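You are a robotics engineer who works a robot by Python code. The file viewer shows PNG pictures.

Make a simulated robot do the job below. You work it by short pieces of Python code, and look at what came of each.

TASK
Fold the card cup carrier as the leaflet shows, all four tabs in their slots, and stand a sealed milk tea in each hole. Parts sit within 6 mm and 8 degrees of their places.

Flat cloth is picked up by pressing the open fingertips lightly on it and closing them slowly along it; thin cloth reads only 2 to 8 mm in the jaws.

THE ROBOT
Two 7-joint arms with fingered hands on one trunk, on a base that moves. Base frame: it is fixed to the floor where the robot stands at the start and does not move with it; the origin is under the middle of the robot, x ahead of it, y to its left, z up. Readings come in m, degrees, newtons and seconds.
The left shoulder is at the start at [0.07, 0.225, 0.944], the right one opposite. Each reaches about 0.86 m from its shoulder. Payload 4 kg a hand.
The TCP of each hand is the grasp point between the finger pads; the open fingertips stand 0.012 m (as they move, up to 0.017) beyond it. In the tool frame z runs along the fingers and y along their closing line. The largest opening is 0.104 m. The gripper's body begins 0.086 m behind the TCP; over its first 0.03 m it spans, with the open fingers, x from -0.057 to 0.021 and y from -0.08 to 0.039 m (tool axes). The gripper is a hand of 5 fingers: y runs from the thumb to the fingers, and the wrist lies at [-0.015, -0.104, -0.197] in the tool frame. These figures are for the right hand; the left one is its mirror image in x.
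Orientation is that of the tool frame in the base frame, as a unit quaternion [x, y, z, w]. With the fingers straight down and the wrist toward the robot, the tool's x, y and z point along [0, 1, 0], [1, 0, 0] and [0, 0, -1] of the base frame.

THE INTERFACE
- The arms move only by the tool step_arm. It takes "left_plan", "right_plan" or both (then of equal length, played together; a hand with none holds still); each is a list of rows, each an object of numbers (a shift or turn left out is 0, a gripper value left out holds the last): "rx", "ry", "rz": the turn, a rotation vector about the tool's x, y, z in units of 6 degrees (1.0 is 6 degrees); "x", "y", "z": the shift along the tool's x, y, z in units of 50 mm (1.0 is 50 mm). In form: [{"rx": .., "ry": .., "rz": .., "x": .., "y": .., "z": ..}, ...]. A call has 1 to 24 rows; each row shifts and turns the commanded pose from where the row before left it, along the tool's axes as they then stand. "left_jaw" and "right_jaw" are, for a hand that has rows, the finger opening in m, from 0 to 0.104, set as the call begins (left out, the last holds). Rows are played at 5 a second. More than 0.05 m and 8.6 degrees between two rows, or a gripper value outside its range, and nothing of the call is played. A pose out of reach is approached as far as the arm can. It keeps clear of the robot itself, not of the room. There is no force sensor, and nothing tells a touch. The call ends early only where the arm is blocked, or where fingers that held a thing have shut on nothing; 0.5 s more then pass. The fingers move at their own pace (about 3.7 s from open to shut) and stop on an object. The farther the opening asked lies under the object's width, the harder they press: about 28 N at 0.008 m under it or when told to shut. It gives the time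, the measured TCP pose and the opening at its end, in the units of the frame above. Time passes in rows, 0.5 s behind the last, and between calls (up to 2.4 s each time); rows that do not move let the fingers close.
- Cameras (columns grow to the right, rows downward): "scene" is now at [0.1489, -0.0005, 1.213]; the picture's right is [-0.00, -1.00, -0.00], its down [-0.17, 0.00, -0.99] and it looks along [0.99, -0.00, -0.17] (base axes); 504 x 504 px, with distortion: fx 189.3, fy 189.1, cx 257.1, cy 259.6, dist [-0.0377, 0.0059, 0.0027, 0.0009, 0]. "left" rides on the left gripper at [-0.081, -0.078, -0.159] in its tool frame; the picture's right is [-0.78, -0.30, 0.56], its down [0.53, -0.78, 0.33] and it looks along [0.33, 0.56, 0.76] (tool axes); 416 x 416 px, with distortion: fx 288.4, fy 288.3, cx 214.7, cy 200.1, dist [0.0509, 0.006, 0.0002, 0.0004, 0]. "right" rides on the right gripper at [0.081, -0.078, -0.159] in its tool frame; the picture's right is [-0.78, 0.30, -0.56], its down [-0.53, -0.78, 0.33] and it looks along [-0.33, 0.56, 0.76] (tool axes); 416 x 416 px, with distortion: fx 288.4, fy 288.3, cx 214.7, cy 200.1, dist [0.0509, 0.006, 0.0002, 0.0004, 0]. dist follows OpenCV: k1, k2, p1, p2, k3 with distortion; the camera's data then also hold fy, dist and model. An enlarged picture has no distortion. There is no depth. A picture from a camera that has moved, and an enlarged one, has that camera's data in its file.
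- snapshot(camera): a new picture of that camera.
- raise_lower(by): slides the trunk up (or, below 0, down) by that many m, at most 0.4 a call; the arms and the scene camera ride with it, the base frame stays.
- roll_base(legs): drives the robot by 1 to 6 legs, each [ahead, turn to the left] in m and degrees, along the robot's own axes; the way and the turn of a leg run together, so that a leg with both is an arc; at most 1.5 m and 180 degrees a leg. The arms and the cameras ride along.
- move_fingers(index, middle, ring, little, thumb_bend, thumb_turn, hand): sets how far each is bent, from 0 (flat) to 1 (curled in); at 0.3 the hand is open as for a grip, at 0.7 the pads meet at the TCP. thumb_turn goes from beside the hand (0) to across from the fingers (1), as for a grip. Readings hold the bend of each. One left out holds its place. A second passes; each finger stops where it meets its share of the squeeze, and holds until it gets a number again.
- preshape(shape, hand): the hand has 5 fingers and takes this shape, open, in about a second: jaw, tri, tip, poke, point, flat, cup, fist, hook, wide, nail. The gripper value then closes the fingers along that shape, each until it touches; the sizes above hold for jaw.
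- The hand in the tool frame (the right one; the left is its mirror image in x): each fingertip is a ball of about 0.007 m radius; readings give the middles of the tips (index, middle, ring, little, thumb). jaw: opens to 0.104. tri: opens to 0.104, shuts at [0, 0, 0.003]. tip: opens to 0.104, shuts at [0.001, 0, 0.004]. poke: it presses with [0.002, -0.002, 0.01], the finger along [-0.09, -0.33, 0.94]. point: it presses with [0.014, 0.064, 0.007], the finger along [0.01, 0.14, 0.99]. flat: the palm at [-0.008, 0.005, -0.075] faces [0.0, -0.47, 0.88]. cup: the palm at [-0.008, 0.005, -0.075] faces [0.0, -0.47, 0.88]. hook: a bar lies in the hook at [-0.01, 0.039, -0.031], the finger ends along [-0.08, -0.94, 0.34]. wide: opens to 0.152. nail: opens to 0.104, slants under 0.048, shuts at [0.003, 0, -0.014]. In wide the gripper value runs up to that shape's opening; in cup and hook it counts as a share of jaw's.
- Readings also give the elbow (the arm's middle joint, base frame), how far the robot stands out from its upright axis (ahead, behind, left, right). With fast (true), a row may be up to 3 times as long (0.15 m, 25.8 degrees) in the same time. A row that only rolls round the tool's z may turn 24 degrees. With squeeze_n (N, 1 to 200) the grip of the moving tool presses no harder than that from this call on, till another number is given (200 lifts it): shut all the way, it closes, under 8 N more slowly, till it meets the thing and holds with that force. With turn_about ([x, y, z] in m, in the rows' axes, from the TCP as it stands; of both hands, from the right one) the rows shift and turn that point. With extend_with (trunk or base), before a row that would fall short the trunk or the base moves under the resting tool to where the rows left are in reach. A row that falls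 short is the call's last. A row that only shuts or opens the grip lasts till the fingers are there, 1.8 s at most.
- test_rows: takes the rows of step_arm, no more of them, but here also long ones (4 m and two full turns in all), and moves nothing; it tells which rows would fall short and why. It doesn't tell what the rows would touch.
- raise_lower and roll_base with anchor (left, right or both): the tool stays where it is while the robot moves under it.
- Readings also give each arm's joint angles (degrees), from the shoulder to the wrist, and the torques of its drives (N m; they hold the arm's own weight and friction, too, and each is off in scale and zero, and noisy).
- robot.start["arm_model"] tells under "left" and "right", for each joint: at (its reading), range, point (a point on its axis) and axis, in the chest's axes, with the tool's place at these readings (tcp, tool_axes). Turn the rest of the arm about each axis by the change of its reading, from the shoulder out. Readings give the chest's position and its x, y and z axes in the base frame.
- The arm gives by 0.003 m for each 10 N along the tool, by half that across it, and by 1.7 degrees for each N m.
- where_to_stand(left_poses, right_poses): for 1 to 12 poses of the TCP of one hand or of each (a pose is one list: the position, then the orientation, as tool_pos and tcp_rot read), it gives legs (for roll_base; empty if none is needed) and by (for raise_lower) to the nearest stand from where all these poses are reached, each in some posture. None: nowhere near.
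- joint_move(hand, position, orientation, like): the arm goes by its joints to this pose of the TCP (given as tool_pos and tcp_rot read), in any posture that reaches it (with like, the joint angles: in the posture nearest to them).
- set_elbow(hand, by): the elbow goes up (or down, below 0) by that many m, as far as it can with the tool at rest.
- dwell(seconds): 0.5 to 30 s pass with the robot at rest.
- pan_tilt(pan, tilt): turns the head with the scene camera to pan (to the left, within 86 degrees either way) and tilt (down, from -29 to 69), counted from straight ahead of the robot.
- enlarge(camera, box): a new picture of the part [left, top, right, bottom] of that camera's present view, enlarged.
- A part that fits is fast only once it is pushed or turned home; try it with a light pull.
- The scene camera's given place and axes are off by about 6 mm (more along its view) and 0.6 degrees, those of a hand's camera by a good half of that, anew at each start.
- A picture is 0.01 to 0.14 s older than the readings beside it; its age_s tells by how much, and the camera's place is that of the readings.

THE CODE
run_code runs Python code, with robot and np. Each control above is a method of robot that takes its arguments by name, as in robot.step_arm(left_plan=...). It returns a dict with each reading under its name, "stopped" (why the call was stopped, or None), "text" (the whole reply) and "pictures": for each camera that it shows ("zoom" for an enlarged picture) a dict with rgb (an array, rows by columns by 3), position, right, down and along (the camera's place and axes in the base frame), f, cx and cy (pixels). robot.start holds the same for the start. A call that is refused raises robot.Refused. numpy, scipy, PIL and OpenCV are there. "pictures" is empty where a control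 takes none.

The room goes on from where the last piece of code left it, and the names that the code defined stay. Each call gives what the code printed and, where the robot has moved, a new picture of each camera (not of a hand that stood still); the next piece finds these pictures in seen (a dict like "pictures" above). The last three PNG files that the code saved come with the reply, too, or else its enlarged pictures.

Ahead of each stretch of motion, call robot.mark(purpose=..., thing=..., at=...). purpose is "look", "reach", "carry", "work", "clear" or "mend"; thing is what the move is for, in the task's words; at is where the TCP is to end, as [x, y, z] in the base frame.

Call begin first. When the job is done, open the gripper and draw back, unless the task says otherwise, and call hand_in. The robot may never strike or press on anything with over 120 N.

Request:
begin()

```text
The code runs in /workdir/runs/start0.
clock: 0.0
left_tool_pos: [0.6002, 0.1566, 1.1857]
left_tcp_rot: [0.707, 0.707, -0.001, -0.001]
left_finger_gap: 0.1034
left_shape: jaw
left_bend: [0.3, 0.3, 0.3, 0.3, 0.3, 0.97]
left_fingertips: [[-0.0057, 0.0576, 0.0026], [0.0111, 0.0587, 0.0041], [0.0283, 0.0608, 0.0001], [0.0427, 0.057, -0.0194], [0.0008, -0.0588, 0.0021]]
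left_joint angles: [121.4, 8.3, -41.7, 40.5, 47.3, -113.8, 20.3]
left_joint torques: [15.41, 0.27, 3.24, 2.83, -0.36, 0.55, 0.03]
left_elbow: [0.3439, 0.2581, 1.1294]
right_tool_pos: [0.4856, -0.3706, 1.1167]
right_tcp_rot: [0.707, 0.707, 0.0, 0.001]
right_finger_gap: 0.1037
right_shape: jaw
right_bend: [0.3, 0.3, 0.3, 0.3, 0.3, 0.97]
right_fingertips: [[0.0066, 0.0576, 0.003], [-0.0121, 0.0591, 0.0038], [-0.0285, 0.0586, -0.0002], [-0.0429, 0.0572, -0.0189], [-0.0004, -0.0584, 0.0019]]
right_joint angles: [-7.0, 132.6, 35.8, 82.1, 121.7, -79.3, 17.1]
right_joint torques: [8.06, 9.43, 5.06, -4.21, -0.16, 0.77, -0.04]
right_elbow: [0.1149, -0.4624, 1.172]
trunk travel left (down, up): [-0.439, 0.501]
robot x, y, heading: [-0.0005, 0.0011, 0.1]
stands out: [0.676, 0.27, 0.336, 0.537]
chest position: [0.0009, -0.0004, 0.9435]
chest axes: [[1.0, 0.0, -0.0002], [0.0, 1.0, 0.0001], [0.0002, -0.0001, 1.0]]
head pan, tilt: [-0.2, 9.5]
at 0 s; pictures: scene, right, left
```

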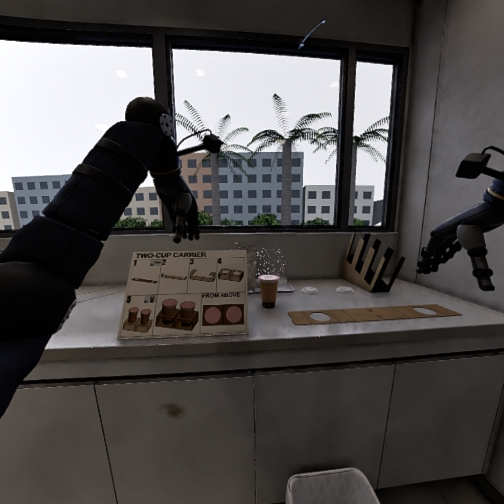

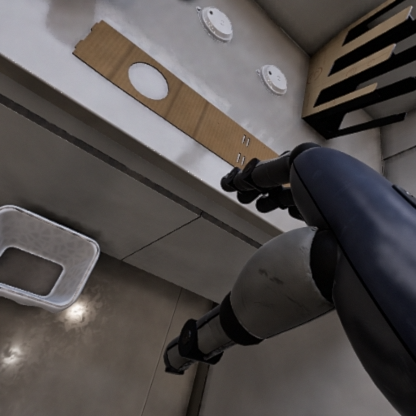

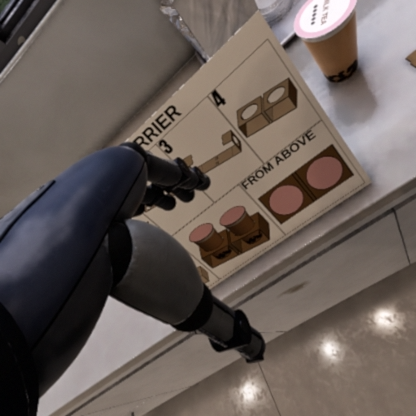

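```python
from PIL import Image
def zoom(cam, box, name):
    r = robot.enlarge(camera=cam, box=box)
    p = r['pictures']['zoom']
    Image.fromarray(p['rgb']).save(name)
    return p
z1=zoom('scene',[115,240,255,345],'z1.png')
z2=zoom('scene',[280,260,470,350],'z2.png')
z3=zoom('scene',[230,230,330,330],'z3.png')
print({k:(v if k!='rgb' else v.shape) for k,v in z1.items()})
print(robot.start.keys())
print(robot.start['arm_model'])
```

```text
{'position': array([ 1.489e-01, -5.000e-04,  1.213e+00]), 'right': array([-4.1e-03, -1.0e+00, -1.0e-04]), 'down': array([-1.652e-01,  8.000e-04, -9.863e-01]), 'along': array([ 0.9862, -0.004 , -0.1652]), 'f': 663.3, 'cx': 511.4, 'cy': 134.7, 'age_s': 0.103, 'rgb': (504, 504, 3)}
dict_keys(['stopped', 'text', 'clock', 'left_tool_pos', 'left_tcp_rot', 'left_finger_gap', 'left_shape', 'left_bend', 'left_fingertips', 'left_joint angles', 'left_joint torques', 'left_elbow', 'right_tool_pos', 'right_tcp_rot', 'right_finger_gap', 'right_shape', 'right_bend', 'right_fingertips', 'right_joint angles', 'right_joint torques', 'right_elbow', 'trunk travel left (down, up)', 'robot x, y, heading', 'stands out', 'chest position', 'chest axes', 'head pan, tilt', 'pictures', 'arm_model'])
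{'left': {'at': [121.36, 8.28, -41.68, 40.53, 47.28, -113.76, 20.35], 'range': [[-66.0, 170.0], [-23.0, 147.0], [-147.0, 147.0], [2.0, 144.0], [-164.0, 164.0], [-115.0, 115.0], [-172.0, 172.0]], 'point': [[0.0698, 0.1551, 0.0001], [0.0698, 0.2251, 0.0001], [0.1535, 0.2394, 0.051], [0.3425, 0.2595, 0.1838], [0.4021, 0.2398, 0.2632], [0.4954, 0.1727, 0.4399], [0.5285, 0.1727, 0.396]], 'axis': [[0.0, -1.0, 0.0001], [-0.5205, 0.0001, 0.8539], [-0.845, -0.144, -0.5151], [0.4379, -0.7391, -0.5118], [-0.4427, 0.3182, -0.8383], [-0.2777, -0.9376, -0.2092], [-0.6019, 0.0001, 0.7986]], 'slides': [False, False, False, False, False, False, False], 'tcp': [0.5999, 0.1577, 0.2427], 'tool_axes': [[0.0, 1.0, 0.0], [1.0, 0.0, 0.0001], [0.0001, 0.0, -1.0]]}, 'right': {'at': [-6.96, 132.56, 35.79, 82.13, 121.67, -79.31, 17.1], 'range': [[-66.0, 170.0], [-23.0, 147.0], [-147.0, 147.0], [2.0, 144.0], [-164.0, 164.0], [-115.0, 115.0], [-172.0, 172.0]], 'point': [[0.0698, -0.1549, 0.0001], [0.0698, -0.2249, 0.0001], [0.0779, -0.2978, 0.0666], [0.114, -0.4601, 0.2283], [0.1986, -0.4469, 0.2822], [0.38, -0.3855, 0.3703], [0.4132, -0.3856, 0.3265]], 'axis': [[0.0, -1.0, 0.0001], [-0.9927, 0.0, 0.121], [0.0818, -0.7366, 0.6714], [-0.5083, 0.5486, 0.6638], [0.8604, 0.2909, 0.4183], [0.2359, -0.9551, 0.1791], [0.6034, -0.0005, -0.7974]], 'slides': [False, False, False, False, False, False, False], 'tcp': [0.4848, -0.3707, 0.1733], 'tool_axes': [[-0.0015, 1.0, -0.0017], [1.0, 0.0015, 0.002], [0.002, -0.0017, -1.0]]}}
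at 0 s; pictures: z1.png, z2.png, z3.png
```

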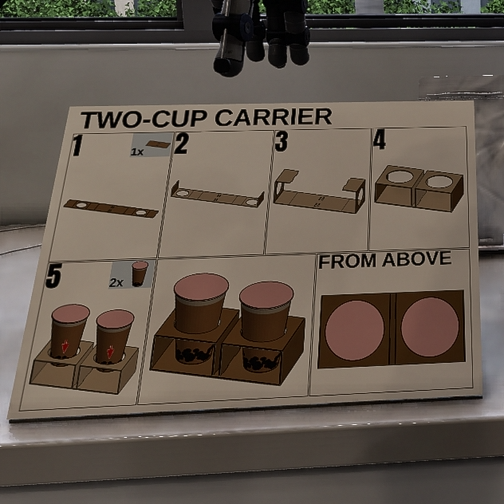

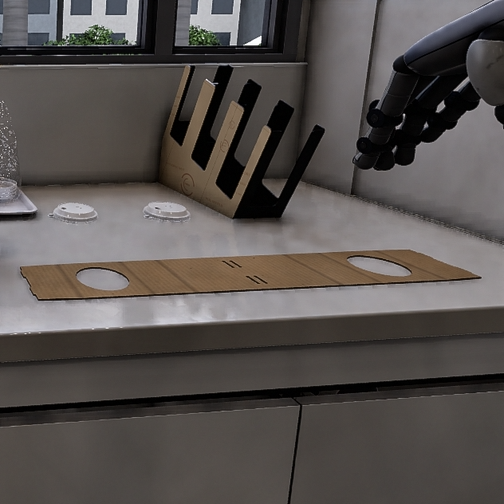

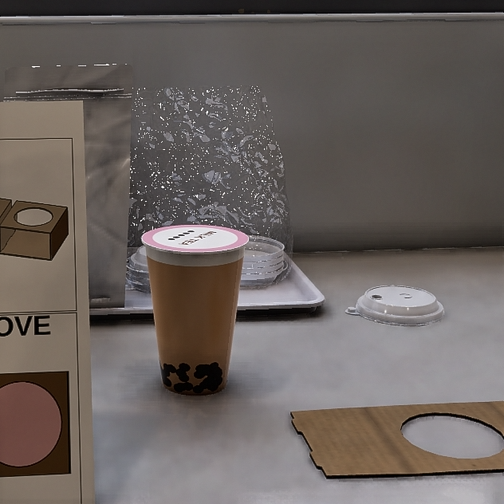

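```python
z1=zoom('scene',[126,252,192,300],'z1.png')
z2=zoom('scene',[183,252,249,300],'z2.png')
z3=zoom('scene',[120,290,204,340],'z3.png')
```

```text
at 0 s; pictures: z1.png, z2.png, z3.png
```

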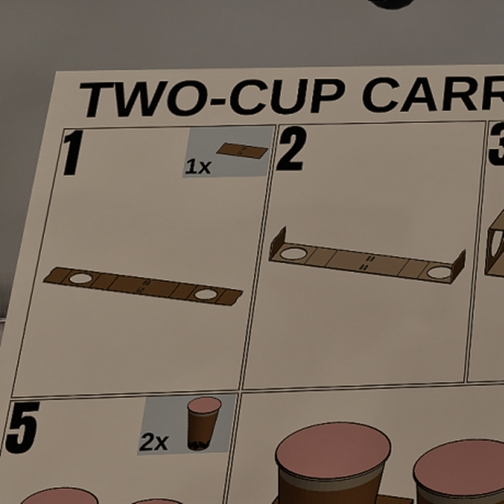

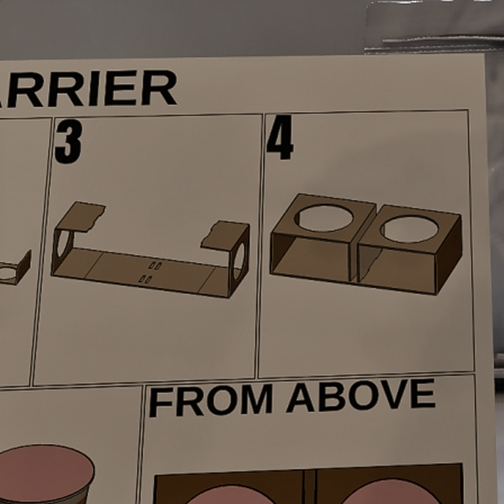

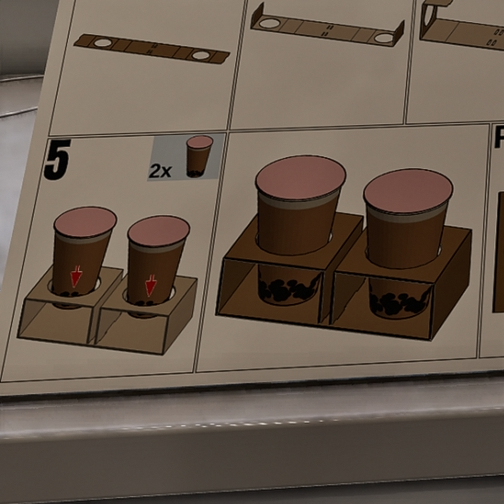

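```python
z1=zoom('scene',[0,230,140,370],'z1.png')
z2=zoom('right',[60,0,290,230],'z2.png')
z3=zoom('left',[216,0,416,200],'z3.png')
```

```text
at 0 s; pictures: z1.png, z2.png, z3.png
```

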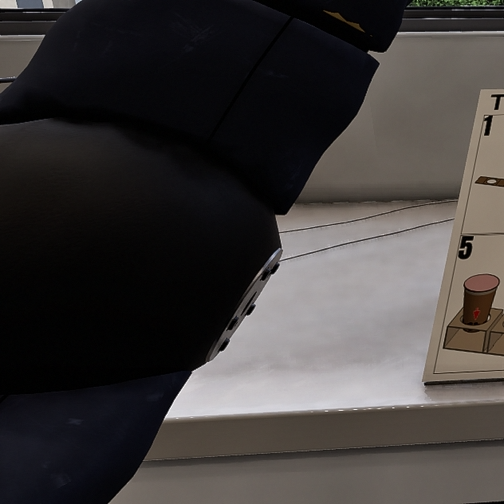

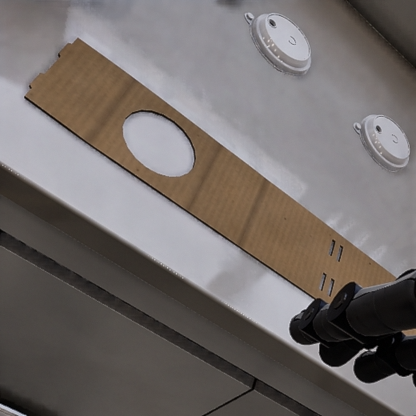

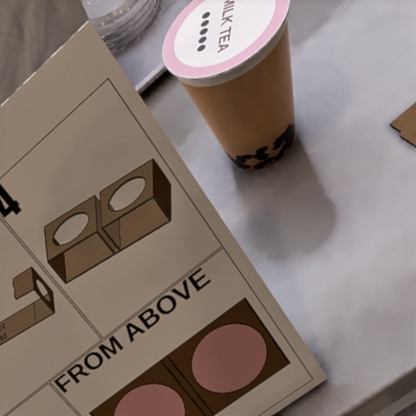

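```python
z1=zoom('scene',[380,200,504,340],'z1.png')
z2=zoom('left',[100,0,300,200],'z2.png')
z3=zoom('scene',[0,150,280,430],'z3.png')
```

```text
at 0 s; pictures: z1.png, z2.png, z3.png
```

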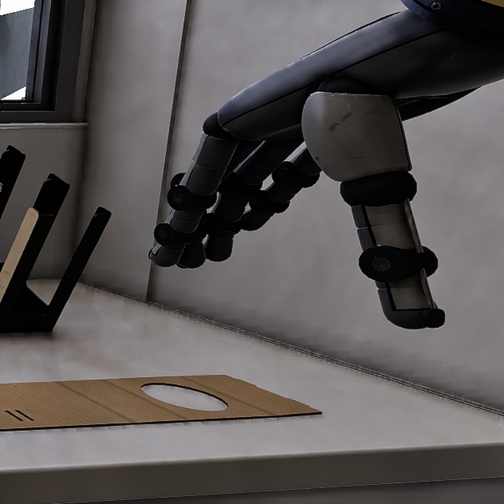

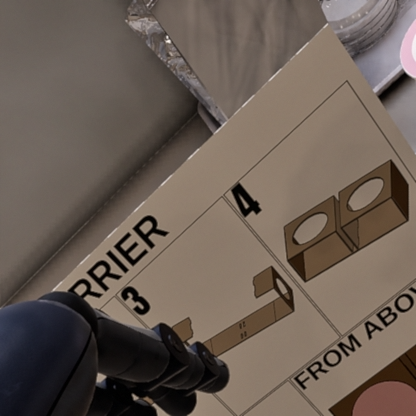

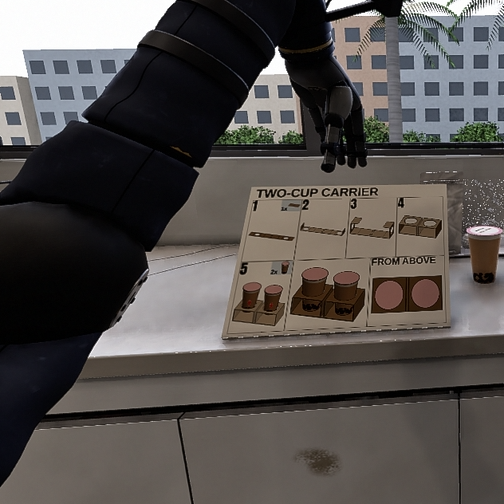

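```python
import cv2
from scipy.spatial.transform import Rotation as Rot
def ray(p,u,v):
    if 'dist' in p and p['dist'] is not None:
        K=np.array([[p['f'],0,p['cx']],[0,p.get('fy',p['f']),p['cy']],[0,0,1]])
        xy=cv2.undistortPoints(np.array([[[u,v]]],float),K,np.array(p['dist'],float))[0,0]
    else:
        xy=[(u-p['cx'])/p['f'],(v-p['cy'])/p['f']]
    d=np.array(p['along'])+xy[0]*np.array(p['right'])+xy[1]*np.array(p['down'])
    return np.array(p['position']),d/np.linalg.norm(d)
def onz(p,u,v,z):
    o,d=ray(p,u,v); return o+d*(z-o[2])/d[2]
def proj(p,X):
    X=np.atleast_2d(X)-np.array(p['position'])
    c=np.stack([X@np.array(p['right']),X@np.array(p['down']),X@np.array(p['along'])],1)
    if 'dist' in p and p['dist'] is not None:
        K=np.array([[p['f'],0,p['cx']],[0,p.get('fy',p['f']),p['cy']],[0,0,1]])
        return cv2.projectPoints(c,np.zeros(3),np.zeros(3),K,np.array(p['dist'],float))[0][:,0]
    return np.stack([p['cx']+p['f']*c[:,0]/c[:,2],p['cy']+p['f']*c[:,1]/c[:,2]],1)
def tri(*obs):
    A=np.zeros((3,3));b=np.zeros(3);rs=[]
    for p,u,v in obs:
        o,d=ray(p,u,v);M=np.eye(3)-np.outer(d,d);A+=M;b+=M@o;rs.append((o,d))
    X=np.linalg.solve(A,b)
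    return X,[np.linalg.norm(np.cross(X-o,d)) for o,d in rs]
np.set_printoptions(precision=4,suppress=True)
s1=zoom('scene',[280,290,340,350],'z1.png')
s2=zoom('scene',[345,280,415,350],'z2.png')
s3=zoom('scene',[400,275,470,345],'z3.png')
print({k:(v if k!='rgb' else v.shape) for k,v in robot.start['pictures']['right'].items()})
```

```text
{'position': array([ 0.4087, -0.2898,  1.2764]), 'right': array([ 0.2973, -0.7742,  0.5588]), 'down': array([-0.7746, -0.5377, -0.333 ]), 'along': array([ 0.5584, -0.3337, -0.7595]), 'f': 288.4, 'cx': 214.7, 'cy': 200.1, 'fy': 288.3, 'dist': array([0.0509, 0.006 , 0.0002, 0.0004, 0.    ]), 'model': 'radial', 'age_s': 0.115, 'rgb': (416, 416, 3)}
at 0 s; pictures: z1.png, z2.png, z3.png
```

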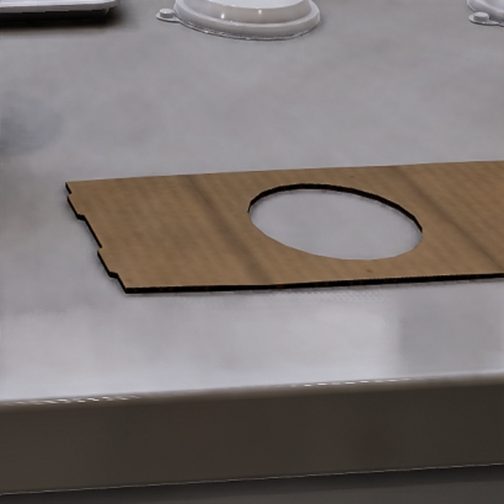

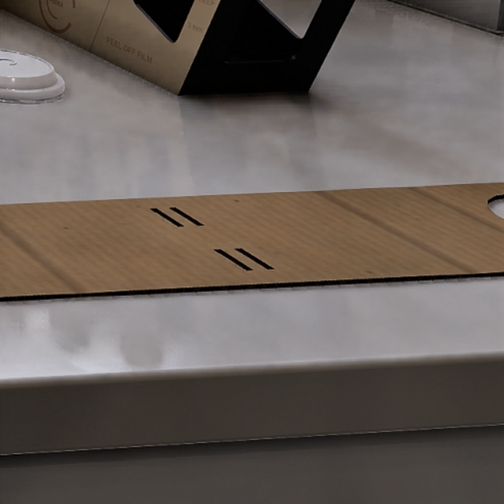

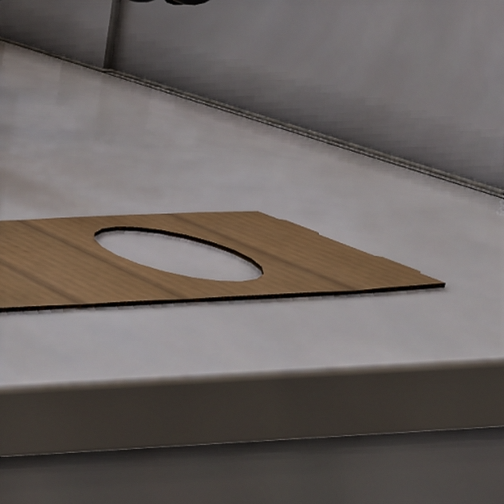

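```python
r1=zoom('right',[60,5,150,95],'z1.png')
r2=zoom('right',[115,45,225,155],'z2.png')
r3=zoom('right',[200,105,280,185],'z3.png')
```

```text
at 0 s; pictures: z1.png, z2.png, z3.png
```

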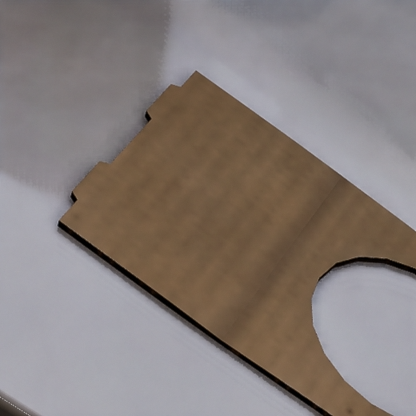

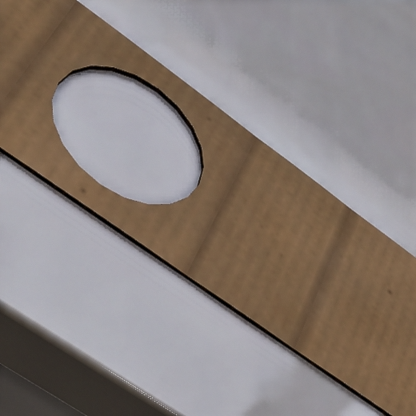

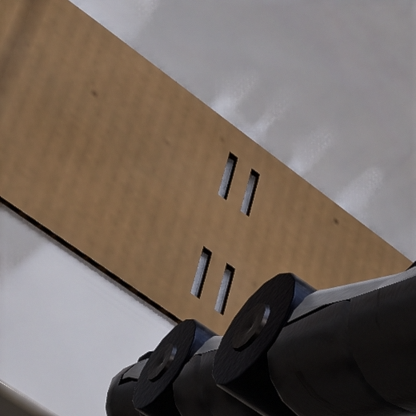

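```python
print(tri((s1,66,182),(r1,196,71)))
print(tri((s1,126,288),(r1,59,221)))
print(tri((s2,167,217),(r3,228,176)))
print(tri((s2,187,216),(r3,250,193)))
print(tri((s2,233,260),(r3,201,272)))
print(tri((s2,254,259),(r3,224,289)))
for z in [0.85,0.86,0.87]:
    print(z,onz(s1,66,182,z),onz(s1,126,288,z),onz(s3,259,211,z),onz(s3,445,283,z))
```

```text
(array([ 0.903 , -0.1342,  0.8615]), [np.float64(0.00022031924321824265), np.float64(0.0002203192432181972)])
(array([ 0.7926, -0.1425,  0.863 ]), [np.float64(0.00019674939302249128), np.float64(0.00019674939302257845)])
(array([ 0.8992, -0.4823,  0.8657]), [np.float64(0.0020909121168842856), np.float64(0.0020909121168843)])
(array([ 0.8991, -0.4947,  0.8663]), [np.float64(0.002200742352786041), np.float64(0.002200742352785954)])
(array([ 0.841 , -0.4855,  0.8665]), [np.float64(0.0018903192042239844), np.float64(0.001890319204223832)])
(array([ 0.8411, -0.4978,  0.8669]), [np.float64(0.002026535398358031), np.float64(0.0020265353983579862)])
0.85 [ 0.9272 -0.1386  0.85  ] [ 0.8161 -0.1479  0.85  ] [ 0.9979 -0.8825  0.85  ] [ 0.8853 -0.8909  0.85  ]
0.86 [ 0.9057 -0.1348  0.86  ] [ 0.7977 -0.1438  0.86  ] [ 0.9745 -0.8582  0.86  ] [ 0.865  -0.8664  0.86  ]
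0.87 [ 0.8843 -0.131   0.87  ] [ 0.7793 -0.1397  0.87  ] [ 0.9511 -0.8339  0.87  ] [ 0.8448 -0.8419  0.87  ]
at 0 s; pictures: none, as the robot has not moved
```

```python
def rect(p,z,o,eu,ev,ur,vr,s=0.001):
    # image: columns along eu, rows along -ev
    us=np.arange(ur[0],ur[1],s); vs=np.arange(vr[1],vr[0],-s)
    U,V=np.meshgrid(us,vs)
    X=np.array([o[0],o[1],z])+U[...,None]*np.array(eu)+V[...,None]*np.array(ev)
    uv=proj(p,X.reshape(-1,3)).reshape(U.shape+(2,)).astype(np.float32)
    return cv2.remap(p['rgb'],uv[...,0],uv[...,1],cv2.INTER_CUBIC)
z=0.864
A=[onz(s1,66,182,z),onz(s1,126,288,z),onz(s3,259,211,z),onz(s3,445,283,z)]
C0=np.mean(A,0); eu=(A[2]+A[3]-A[0]-A[1]); L=np.linalg.norm(eu)/2; eu/=np.linalg.norm(eu); ev=np.cross([0,0,1],eu)
print(C0,eu,ev,L,np.linalg.norm(A[0]-A[1]),np.linalg.norm(A[2]-A[3]))
sa=robot.enlarge(camera='scene',box=[320,285,390,355])['pictures']['zoom']
ims=[rect(p,z,C0,eu,ev,[-0.4,0.4],[-0.09,0.09],0.0005) for p in (s1,sa,s2,s3)]
out=ims[0].copy()
for im in ims[1:]:
    m=cv2.erode((im.sum(2)>0).astype(np.uint8),np.ones((5,5)))>0; out[m]=im[m]
ims=[rect(p,z,C0,eu,ev,[-0.4,0.4],[-0.09,0.09],0.0005) for p in (r1,r2,r3)]
out2=ims[0].copy()
for im in ims[1:]:
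    m=cv2.erode((im.sum(2)>0).astype(np.uint8),np.ones((5,5)))>0; out2[m]=im[m]
o=np.vstack([out,out2]); o=np.clip(o*1.5,0,255).astype(np.uint8)
for k in range(0,1600,100):
    cv2.line(o,(k,350),(k,370),(255,0,0),1); cv2.putText(o,str(int(k/2-400)),(k+2,365),0,0.4,(255,255,0))
Image.fromarray(o).save('z1.png')
big=robot.enlarge(camera='scene',box=[100,130,504,504])['pictures']['zoom']
im=rect(big,z-0.003,[0,0],[0,-1,0],[1,0,0],[-0.6,1.2],[0.5,1.5],0.002)
Image.fromarray(im).save('z2.png')
```

```text
[ 0.8774 -0.4951  0.864 ] [ 0.0937 -0.9956 -0.    ] [ 0.9956  0.0937 -0.    ] 0.717980883472274 0.10716132061357746 0.10848684643070296
at 0 s; pictures: z1.png, z2.png
```

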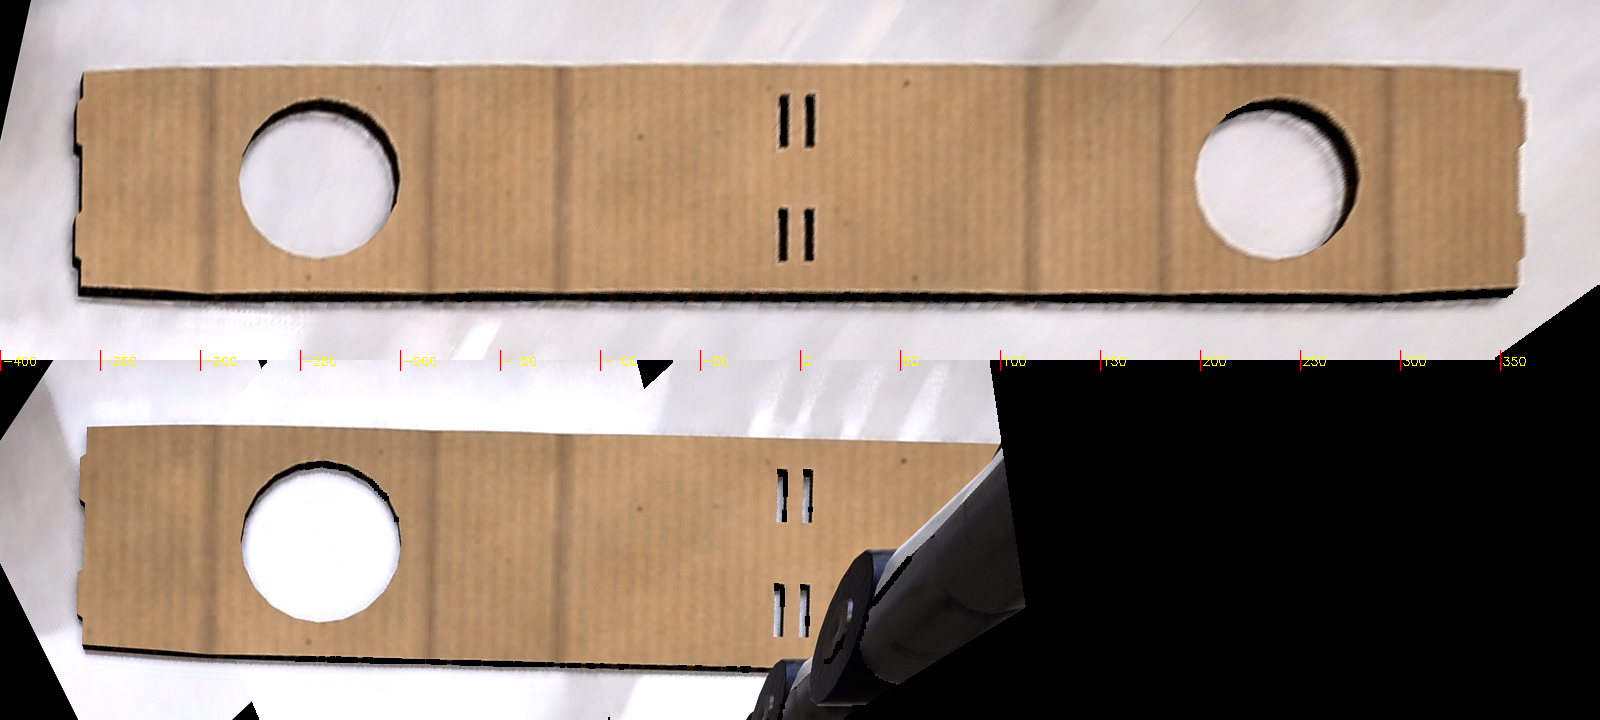

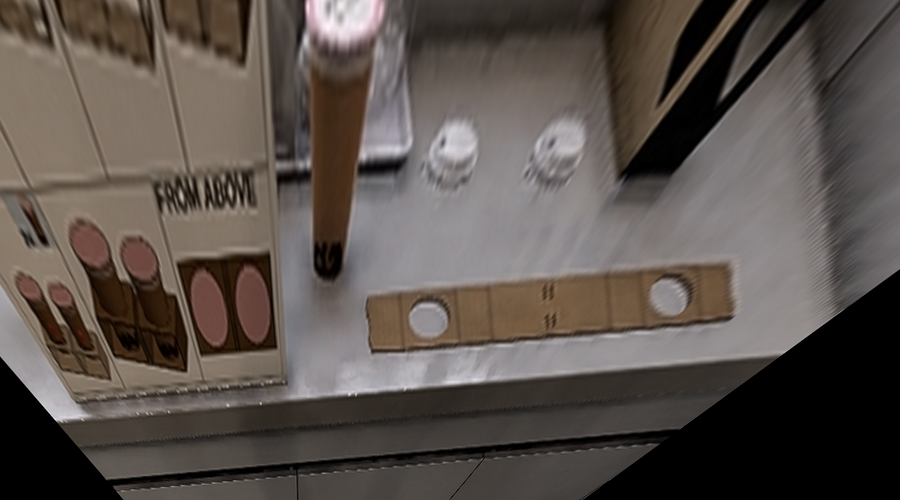

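```python
b1=zoom('scene',[275,404,395,504],'z1.png')
b2=zoom('right',[0,195,120,315],'z2.png')
S=robot.start['pictures']
print('wall',onz(s3,108,68,0.861),onz(s3,500,192,0.861))
print('edge',onz(s3,0,384,0.861),onz(s3,500,357,0.861),onz(s1,0,402,0.861))
b3=zoom('scene',[380,380,504,504],'z3.png')
```

```text
wall [ 1.314 -1.041  0.861] [ 1.0053 -1.0629  0.861 ]
edge [ 0.7501 -0.5052  0.861 ] [ 0.776  -0.7967  0.861 ] [ 0.7082 -0.0764  0.861 ]
at 0 s; pictures: z1.png, z2.png, z3.png
```

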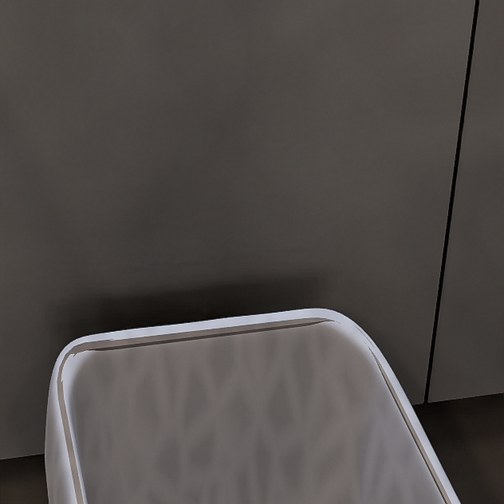

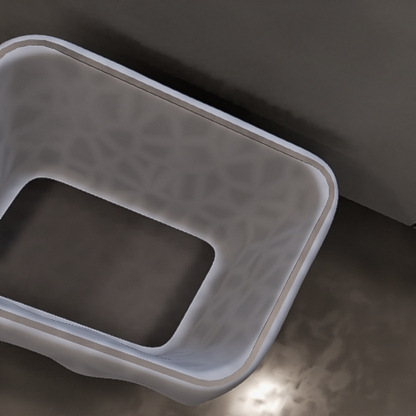

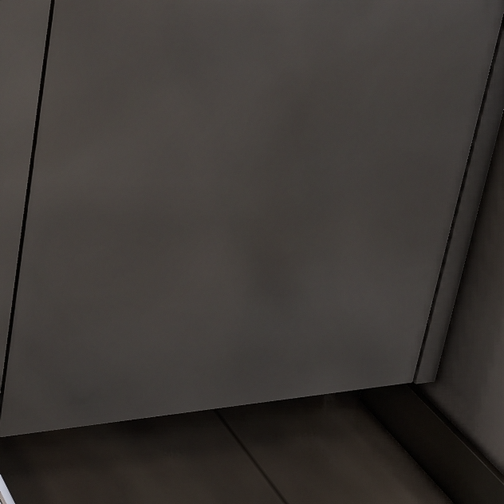

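```python
X1=tri((b1,70,342),(b2,25,38));X2=tri((b1,340,314),(b2,330,172));print(X1,X2)
zb=(X1[0][2]+X2[0][2])/2
print(onz(b2,225,392,zb),onz(b2,100,376,zb))
c1=zoom('scene',[245,265,295,315],'z1.png')
c2=zoom('left',[280,0,380,100],'z2.png')
for pt in [(8,422),(474,100),(70,104)]: pass
```

```text
(array([ 0.6805, -0.1266,  0.3222]), [np.float64(0.0032249158556286856), np.float64(0.0032249158556285234)]) (array([ 0.7106, -0.3876,  0.2991]), [np.float64(0.0006915568062103028), np.float64(0.0006915568062102149)])
[ 0.5093 -0.4055  0.3106] [ 0.4849 -0.3178  0.3106]
at 0 s; pictures: z1.png, z2.png
```

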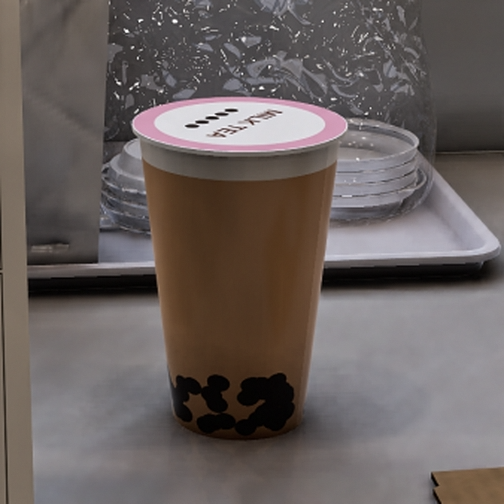

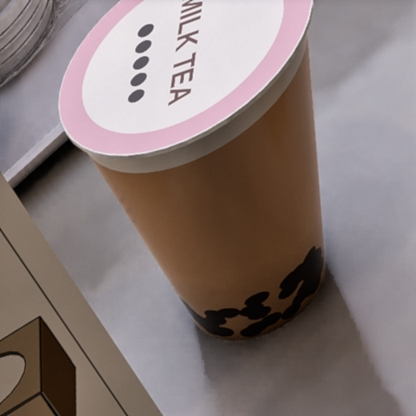

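```python
print(tri((c1,192,125),(c2,136,96)),tri((c1,231,111),(c2,146,30)))
zc=tri((c1,192,125),(c2,136,96))[0][2]
print(onz(c1,131,126,zc),onz(c1,348,124,zc))
print(onz(c1,240,440,0.861),onz(c1,174,412,0.861),onz(c1,304,412,0.861))
l1=robot.enlarge(camera='scene',box=[115,240,255,345])['pictures']['zoom']
print(onz(l1,8,422,0.861),onz(l1,484,396,0.861))
print(tri((l1,474,100),(S['left'],259,11)),tri((l1,484,394),(S['left'],372,183)))
print(robot.start['text'])
help(robot.step_arm)
print([m for m in dir(robot) if not m.startswith('_')])
```

```text
(array([ 0.9476, -0.0352,  1.0012]), [np.float64(0.0013696744123100936), np.float64(0.0013696744123101292)]) (array([ 0.9745, -0.0539,  1.0006]), [np.float64(0.0015413296072296922), np.float64(0.001541329607229635)])
[ 0.944  -0.0075  1.0012] [ 0.9469 -0.1014  1.0012]
[ 0.9366 -0.0555  0.861 ] [ 0.967  -0.0274  0.861 ] [ 0.9667 -0.0866  0.861 ]
[0.6943 0.4483 0.861 ] [0.7345 0.0234 0.861 ]
(array([0.8632, 0.0353, 1.1321]), [np.float64(0.0018450233946466427), np.float64(0.0018450233946466065)]) (array([0.7247, 0.0235, 0.8689]), [np.float64(0.0004655101505994996), np.float64(0.0004655101505994905)])
clock: 0.0
left_tool_pos: [0.6002, 0.1566, 1.1857]
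left_tcp_rot: [0.707, 0.707, -0.001, -0.001]
left_finger_gap: 0.1034
left_shape: jaw
left_bend: [0.3, 0.3, 0.3, 0.3, 0.3, 0.97]
left_fingertips: [[-0.0057, 0.0576, 0.0026], [0.0111, 0.0587, 0.0041], [0.0283, 0.0608, 0.0001], [0.0427, 0.057, -0.0194], [0.0008, -0.0588, 0.0021]]
left_joint angles: [121.4, 8.3, -41.7, 40.5, 47.3, -113.8, 20.3]
left_joint torques: [15.41, 0.27, 3.24, 2.83, -0.36, 0.55, 0.03]
left_elbow: [0.3439, 0.2581, 1.1294]
right_tool_pos: [0.4856, -0.3706, 1.1167]
right_tcp_rot: [0.707, 0.707, 0.0, 0.001]
right_finger_gap: 0.1037
right_shape: jaw
right_bend: [0.3, 0.3, 0.3, 0.3, 0.3, 0.97]
right_fingertips: [[0.0066, 0.0576, 0.003], [-0.0121, 0.0591, 0.0038], [-0.0285, 0.0586, -0.0002], [-0.0429, 0.0572, -0.0189], [-0.0004, -0.0584, 0.0019]]
right_joint angles: [-7.0, 132.6, 35.8, 82.1, 121.7, -79.3, 17.1]
right_joint torques: [8.06, 9.43, 5.06, -4.21, -0.16, 0.77, -0.04]
right_elbow: [0.1149, -0.4624, 1.172]
trunk travel left (down, up): [-0.439, 0.501]
robot x, y, heading: [-0.0005, 0.0011, 0.1]
stands out: [0.676, 0.27, 0.336, 0.537]
chest position: [0.0009, -0.0004, 0.9435]
chest axes: [[1.0, 0.0, -0.0002], [0.0, 1.0, 0.0001], [0.0002, -0.0001, 1.0]]
head pan, tilt: [-0.2, 9.5]
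Help on function call in module __main__:

call(**given)

['Refused', 'start']
at 0 s; pictures: 027_zoom.png
```

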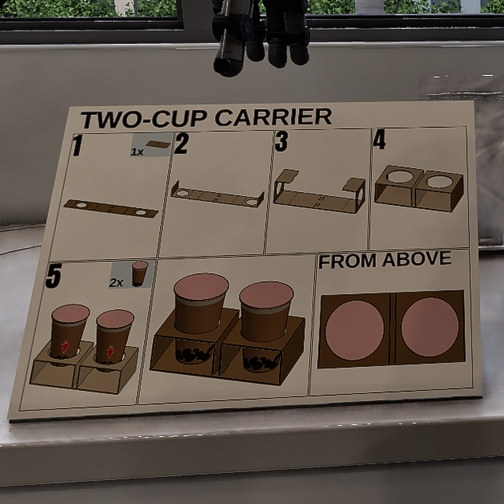

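```python
from scipy.optimize import least_squares
AM=robot.start['arm_model']
def fk(side,q,full=False):
    m=AM[side];R=np.eye(3);t=np.zeros(3);pts=[]
    for i in range(7):
        p=np.array(m['point'][i]);a=np.array(m['axis'][i]);a=a/np.linalg.norm(a)
        pts.append(R@p+t)
        Ri=cv2.Rodrigues(a*np.radians(q[i]-m['at'][i]))[0]
        t=t+R@(p-Ri@p);R=R@Ri
    P=R@np.array(m['tcp'])+t;Rt=R@np.array(m['tool_axes']).T
    return (P,Rt,np.array(pts)) if full else (P,Rt)
def ik(side,P,R,q0,wreg=2e-5,qref=None):
    m=AM[side];lo,hi=np.array(m['range']).T
    qref=q0 if qref is None else qref
    def f(q):
        p,r=fk(side,q)
        return np.r_[p-P,0.2*Rot.from_matrix(r@R.T).as_rotvec(),wreg*(q-qref)]
    s=least_squares(f,np.clip(q0,lo+1.01,hi-1.01),bounds=(lo+1,hi-1),x_scale=30,max_nfev=60)
    return s.x,np.linalg.norm(s.fun[:6])
for sd in('left','right'):
    for q in ([0,0,0,2,0,0,0],[0,0,0,90,0,0,0],[0,0,0,90,90,0,0],[0,0,0,90,0,30,0],[0,0,0,90,0,0,90]):
        P,R,pts=fk(sd,q,True);print(sd,q,P,R.T.round(2).tolist(),pts[3],pts[5])
```

```text
left [0, 0, 0, 2, 0, 0, 0] [ 0.0532  0.21   -0.8619] [[0.0, 1.0, -0.0], [0.82, -0.0, -0.57], [-0.57, 0.0, -0.82]] [ 0.0898  0.2251 -0.3299] [ 0.0807  0.225  -0.6404]
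left [0, 0, 0, 90, 0, 0, 0] [ 0.6202  0.2101 -0.3851] [[-0.0, 1.0, -0.0], [0.6, 0.0, 0.8], [0.8, 0.0, -0.6]] [ 0.0898  0.2251 -0.3299] [ 0.3998  0.2251 -0.3499]
left [0, 0, 0, 90, 90, 0, 0] [ 0.6202  0.1898 -0.3348] [[0.0, -0.0, -1.0], [0.6, 0.8, -0.0], [0.8, -0.6, 0.0]] [ 0.0898  0.2251 -0.3299] [ 0.3998  0.2251 -0.3498]
left [0, 0, 0, 90, 0, 30, 0] [ 0.6083  0.2101 -0.2702] [[-0.0, 1.0, -0.0], [0.12, 0.0, 0.99], [0.99, 0.0, -0.12]] [ 0.0898  0.2251 -0.3299] [ 0.3998  0.2251 -0.3499]
left [0, 0, 0, 90, 0, 0, 90] [ 0.6202  0.1898 -0.3349] [[-0.0, -0.0, -1.0], [0.6, 0.8, -0.0], [0.8, -0.6, 0.0]] [ 0.0898  0.2251 -0.3299] [ 0.3998  0.2251 -0.3499]
right [0, 0, 0, 2, 0, 0, 0] [ 0.0531 -0.2098 -0.8619] [[0.0, 1.0, 0.0], [0.82, 0.0, -0.57], [-0.57, 0.0, -0.82]] [ 0.0899 -0.2249 -0.33  ] [ 0.0807 -0.2248 -0.6405]
right [0, 0, 0, 90, 0, 0, 0] [ 0.6202 -0.2098 -0.3853] [[-0.0, 1.0, 0.0], [0.6, 0.0, 0.8], [0.8, 0.0, -0.6]] [ 0.0899 -0.2249 -0.33  ] [ 0.3999 -0.2248 -0.35  ]
right [0, 0, 0, 90, 90, 0, 0] [ 0.6202 -0.1895 -0.3348] [[-0.0, -0.0, 1.0], [0.6, -0.8, 0.0], [0.8, 0.6, 0.0]] [ 0.0899 -0.2249 -0.33  ] [ 0.3999 -0.2248 -0.3498]
right [0, 0, 0, 90, 0, 30, 0] [ 0.6083 -0.2098 -0.2704] [[-0.0, 1.0, 0.0], [0.12, 0.0, 0.99], [0.99, 0.0, -0.12]] [ 0.0899 -0.2249 -0.33  ] [ 0.3999 -0.2248 -0.35  ]
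right [0, 0, 0, 90, 0, 0, 90] [ 0.6202 -0.1896 -0.3349] [[-0.0, -0.0, 1.0], [0.6, -0.8, 0.0], [0.8, 0.6, 0.0]] [ 0.0899 -0.2249 -0.33  ] [ 0.3999 -0.2248 -0.35  ]
at 0 s; pictures: none, as the robot has not moved
```

```python
zoom('scene',[410,240,450,280],'z1.png')
zoom('scene',[464,255,504,295],'z2.png')
zoom('scene',[160,195,212,247],'z3.png')
```

```text
at 0 s; pictures: z1.png, z2.png, z3.png
```

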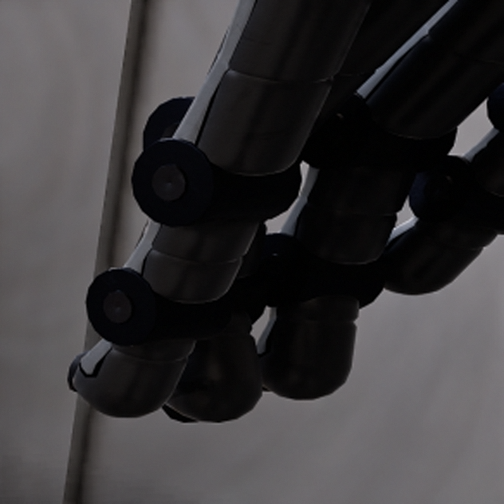

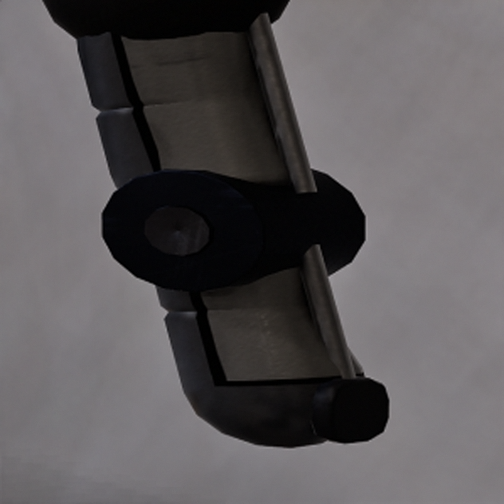

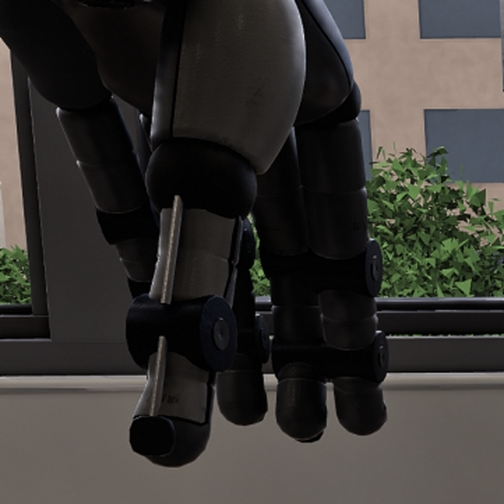

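```python
H1,H2,H3,END=0.1175,0.1835,0.295,0.359
def chain(a1,a2,a3,panel,s):
    # returns (|u|,w,angle) of the point s along panel (1 outer,2 top,3 inner), mid-plane
    Ls=[H2-H1,H3-H2,END-H3];p=np.array([H1,0.]);ang=0
    for i,a in enumerate((a1,a2,a3)):
        ang+=np.radians(a);t=np.array([np.cos(ang),np.sin(ang)])
        if i+1==panel: return p+s*t,ang
        p=p+Ls[i]*t
def pose_rel(side,p,ang,X,Zc):
    sg=1 if side=='right' else -1
    U=np.array([0,-sg,0.]);W=np.array([0,0,1.]);V=np.array([1.,0,0])
    n=-np.sin(ang)*U+np.cos(ang)*W
    return X*V+p[0]*U+(p[1]+0.8625-Zc)*W,np.stack([np.cross(n,V),n,V],1)
for X,Zc in((0.61,0.944),(0.61,1.05),(0.61,1.15),(0.68,1.05)):
    print('X',X,'Zc',Zc)
    q=np.array([0,15,0,90,0,40,0.])
    path=[(0,0,a,3,0.04) for a in (0,35,70,105)]+[(0,a,90,2,0.045) for a in (0,35,70,105)]+[(a,90,90,2,0.045) for a in (30,60,90)]
    for pa in path:
        P,R=pose_rel('right',*chain(*pa),X,Zc)
        qr=q.copy();qr[1]=15
        q,e=ik('right',P,R,q,qref=qr);print(pa,q.round(0),round(e,4),fk('right',q,True)[2][3].round(2))
r=robot.test_rows(right_plan=[{'rx':5,'y':-1},{'rx':5,'y':-2}])
print(r)
```

```text
X 0.61 Zc 0.944
(0, 0, 0, 3, 0.04) [  7.  19.   8. 108.  10.  11.  10.] 0.0 [ 0.13 -0.33 -0.31]
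(0, 0, 35, 3, 0.04) [  8.  44.   0. 108.   2.  13.   8.] 0.0 [ 0.12 -0.45 -0.23]
(0, 0, 70, 3, 0.04) [ 19.  68. -16. 111.  -9.   9.   9.] 0.0 [ 0.13 -0.53 -0.12]
(0, 0, 105, 3, 0.04) [ 28.  61. -12. 115. -99.  36.  71.] 0.0001 [ 0.16 -0.51 -0.14]
(0, 0, 90, 2, 0.045) [   9.   19.  -11.  112. -106.  -19.  119.] 0.0 [ 0.14 -0.33 -0.31]
(0, 35, 90, 2, 0.045) [  13.   30.   -9.  116. -115.    1.  111.] 0.0 [ 0.15 -0.39 -0.27]
(0, 70, 90, 2, 0.045) [  23.   39.  -11.  120. -122.   24.  102.] 0.0 [ 0.19 -0.43 -0.23]
(0, 105, 90, 2, 0.045) [  36.   39.  -18.  122. -129.   52.   88.] 0.0 [ 0.24 -0.43 -0.2 ]
(30, 90, 90, 2, 0.045) [  47.   32.  -20.  122. -134.   72.   81.] 0.0 [ 0.29 -0.39 -0.18]
(60, 90, 90, 2, 0.045) [  61.   24.  -35.  118. -144.   94.   70.] 0.0 [ 0.35 -0.35 -0.13]
(90, 90, 90, 2, 0.045) [  71.   17.  -52.  112. -153.  108.   58.] 0.0 [ 0.38 -0.31 -0.09]
X 0.61 Zc 1.05
(0, 0, 0, 3, 0.04) [ 3. 16.  6. 94.  9. 30.  9.] 0.0 [ 0.1  -0.32 -0.31]
(0, 0, 35, 3, 0.04) [ 3. 34. -0. 97. -4. 28.  4.] 0.0 [ 0.1  -0.41 -0.27]
(0, 0, 70, 3, 0.04) [  7.  53. -10. 104. -19.  19.   2.] 0.0 [ 0.11 -0.49 -0.2 ]
(0, 0, 105, 3, 0.04) [ 14.  58. -14. 112. -95.  24.  55.] 0.0001 [ 0.13 -0.5  -0.17]
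(0, 0, 90, 2, 0.045) [   9.   29.  -27.   98. -117.  -43.  137.] 0.0 [ 0.13 -0.38 -0.29]
(0, 35, 90, 2, 0.045) [  10.   40.  -25.  105. -128.  -25.  126.] 0.0 [ 0.13 -0.43 -0.25]
(0, 70, 90, 2, 0.045) [  17.   48.  -27.  113. -138.   -1.  116.] 0.0 [ 0.15 -0.47 -0.21]
(0, 105, 90, 2, 0.045) [  29.   50.  -34.  119. -141.   28.   98.] 0.0 [ 0.19 -0.47 -0.18]
(30, 90, 90, 2, 0.045) [  36.   43.  -32.  122. -141.   50.   87.] 0.0 [ 0.23 -0.44 -0.19]
(60, 90, 90, 2, 0.045) [  48.   31.  -42.  121. -152.   80.   73.] 0.0 [ 0.3  -0.38 -0.18]
(90, 90, 90, 2, 0.045) [  60.   22.  -60.  114. -163.   98.   63.] 0.0 [ 0.35 -0.33 -0.15]
X 0.61 Zc 1.15
(0, 0, 0, 3, 0.04) [ 4. 15.  3. 74.  7. 48.  9.] 0.0 [ 0.11 -0.31 -0.32]
(0, 0, 35, 3, 0.04) [ 3. 27. -1. 80. -7. 44. -1.] 0.0 [ 0.11 -0.37 -0.29]
(0, 0, 70, 3, 0.04) [  3.  40.  -8.  91. -25.  31.  -6.] 0.0 [ 0.1  -0.44 -0.25]
(0, 0, 105, 3, 0.04) [ 17.  61. -34. 103. -42.   8.  -2.] 0.0 [ 0.13 -0.51 -0.16]
(0, 0, 90, 2, 0.045) [ 3. -1.  5. 78. -6. 45.  6.] 0.0 [ 0.11 -0.22 -0.33]
(0, 35, 90, 2, 0.045) [  2.  14.  -3.  88. -18.  35.  -4.] 0.0 [ 0.1  -0.3  -0.32]
(0, 70, 90, 2, 0.045) [  6.  33. -17. 100. -31.  17.  -7.] 0.0 [ 0.12 -0.4  -0.28]
(0, 105, 90, 2, 0.045) [ 35.  55. -59. 110. -17. -12. -27.] 0.0 [ 0.19 -0.49 -0.16]
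(30, 90, 90, 2, 0.045) [ 54.  56. -75. 116.   4. -27. -48.] 0.0 [ 0.24 -0.49 -0.11]
(60, 90, 90, 2, 0.045) [ 69.  44. -86. 117.  18. -57. -73.] 0.0 [ 0.3  -0.44 -0.09]
(90, 90, 90, 2, 0.045) [ 77.  28. -97. 110.  21. -81. -87.] 0.0 [ 0.36 -0.36 -0.07]
X 0.68 Zc 1.05
(0, 0, 0, 3, 0.04) [16. 16.  2. 79.  7. 32.  9.] 0.0 [ 0.17 -0.32 -0.3 ]
(0, 0, 35, 3, 0.04) [17. 32. -7. 82. -6. 30.  5.] 0.0 [ 0.17 -0.4  -0.26]
(0, 0, 70, 3, 0.04) [ 24.  49. -21.  89. -23.  22.   5.] 0.0 [ 0.18 -0.47 -0.2 ]
(0, 0, 105, 3, 0.04) [ 57.  65. -66.  97. -48.   8.  21.] 0.0001 [ 0.2  -0.52 -0.08]
(0, 0, 90, 2, 0.045) [ 15.  -3.   7.  83. -16.  30.  14.] 0.0 [ 0.17 -0.21 -0.31]
(0, 35, 90, 2, 0.045) [ 17.  17.  -6.  90. -26.  22.   9.] 0.0 [ 0.18 -0.32 -0.3 ]
(0, 70, 90, 2, 0.045) [ 29.  42. -31.  98. -33.   6.  11.] 0.0 [ 0.21 -0.44 -0.21]
(0, 105, 90, 2, 0.045) [ 75.  56. -88. 104.  -8. -13. -13.] 0.0 [ 0.27 -0.49 -0.05]
(30, 90, 90, 2, 0.045) [ 101.   50. -113.  106.    9.  -20.  -25.] 0.0 [ 0.29 -0.47  0.04]
(60, 90, 90, 2, 0.045) [ 126.   25. -141.  105.   29.  -30.  -34.] 0.0 [ 0.33 -0.35  0.17]
(90, 90, 90, 2, 0.045) [ 129.    3. -146.   99.   55.  -40.  -60.] 0.0 [ 0.34 -0.23  0.19]
{'stopped': None, 'text': 'right hand would fall short: row 2 (row 2: joint 2, 6 at its end (1 is at the shoulder); short by 0.074 m and 22.0 degrees; the last pose is in reach with the trunk moved by 0.15 m; with extend_with the robot looks for a place from which the rows are in reach)\nright fingertips at the last pose, as now bent (base frame): [[0.375, -0.365, 1.115], [0.374, -0.382, 1.114], [0.378, -0.399, 1.116], [0.393, -0.414, 1.127], [0.317, -0.371, 1.217]]', 'right hand would fall short': 'row 2 (row 2: joint 2, 6 at its end (1 is at the shoulder); short by 0.074 m and 22.0 degrees; the last pose is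 in reach with the trunk moved by 0.15 m; with extend_with the robot looks for a place from which the rows are in reach)', 'right fingertips at the last pose, as now bent (base frame)': [[0.375, -0.365, 1.115], [0.374, -0.382, 1.114], [0.378, -0.399, 1.116], [0.393, -0.414, 1.127], [0.317, -0.371, 1.217]], 'pictures': {}}
at 0 s; pictures: scene
```

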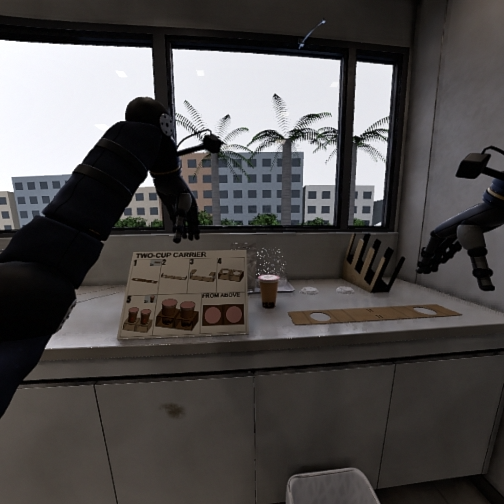

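```python
ST=dict(robot.start)
def upd(r):
    for k,v in r.items():
        if k not in('pictures',): ST[k]=v
    if r.get('stopped'): print('STOPPED',r['stopped'])
    return r
def show(keys=('tool_pos','finger_gap','joint angles')):
    for sd in('left','right'): print(sd,[ST[sd+'_'+k] for k in keys])
def Rpitch(deg,V=np.array([1.,0,0])):
    a=np.radians(deg);W=np.array([0,0,1.])
    z=np.cos(a)*V-np.sin(a)*W;y=np.sin(a)*V+np.cos(a)*W
    return np.stack([np.cross(y,z),y,z],1)
robot.mark(purpose='reach',thing='card cup carrier',at=[0.53,-0.23,0.93])
upd(robot.raise_lower(by=0.14))
Zc=ST['chest position'][2]
for sd,sg in(('right',-1),('left',1)):
    P=np.array([0.53,sg*0.23,0.93]);R=Rpitch(55)
    q,e=ik(sd,P-[0,0,Zc],R,np.array([10,15,0,130,0,-60,0.]));print(q,e)
    try: upd(robot.joint_move(hand=sd,position=P.tolist(),orientation=Rot.from_matrix(R).as_quat().tolist(),like=q.tolist()))
    except robot.Refused as ex: print('refused',ex)
r=upd(robot.pan_tilt(pan=0,tilt=42))
print(r['text'])
```

```text
[ 13.2723   9.2811   0.4544 137.9779   5.2904 -78.9874   6.7056] 4.605877380182425e-06
[ 13.2662   9.2467   0.4045 137.9615   5.2303 -78.9632   6.7032] 4.600729580996034e-06
clock: 10.9
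left_tool_pos: [0.5305, 0.2291, 0.9299]
left_tcp_rot: [0.674, 0.674, 0.213, 0.214]
left_finger_gap: 0.1037
left_shape: jaw
left_bend: [0.3, 0.3, 0.3, 0.3, 0.3, 0.97]
left_fingertips: [[-0.0057, 0.0576, 0.0026], [0.0111, 0.0587, 0.0041], [0.0283, 0.0608, 0.0001], [0.0427, 0.057, -0.0194], [0.0008, -0.0588, 0.0021]]
left_joint angles: [44.3, 64.5, -51.5, 138.0, 8.0, -70.6, 71.8]
left_joint torques: [8.14, 5.26, 7.2, 2.87, -1.16, 0.19, 0.01]
left_elbow: [0.1876, 0.5168, 0.9805]
right_tool_pos: [0.5306, -0.2298, 0.9305]
right_tcp_rot: [0.675, 0.674, 0.213, 0.211]
right_finger_gap: 0.1038
right_shape: jaw
right_bend: [0.3, 0.3, 0.3, 0.3, 0.3, 0.97]
right_fingertips: [[0.0066, 0.0576, 0.003], [-0.0121, 0.0591, 0.0038], [-0.0285, 0.0586, -0.0002], [-0.0429, 0.0572, -0.0189], [-0.0004, -0.0584, 0.0019]]
right_joint angles: [29.1, 56.2, -32.9, 138.0, 8.6, -72.3, 59.4]
right_joint torques: [9.1, 6.64, 5.6, 2.98, -0.88, 0.59, -0.03]
right_elbow: [0.1777, -0.4936, 0.9234]
trunk travel left (down, up): [-0.579, 0.361]
robot x, y, heading: [-0.0005, 0.0011, 0.1]
stands out: [0.59, 0.27, 0.588, 0.57]
chest position: [0.0011, -0.0001, 1.0841]
chest axes: [[1.0, 0.0, -0.0001], [0.0, 1.0, 0.0], [0.0001, 0.0, 1.0]]
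head pan, tilt: [-0.1, 42.1]
at 11 s; pictures: scene, right, left
```

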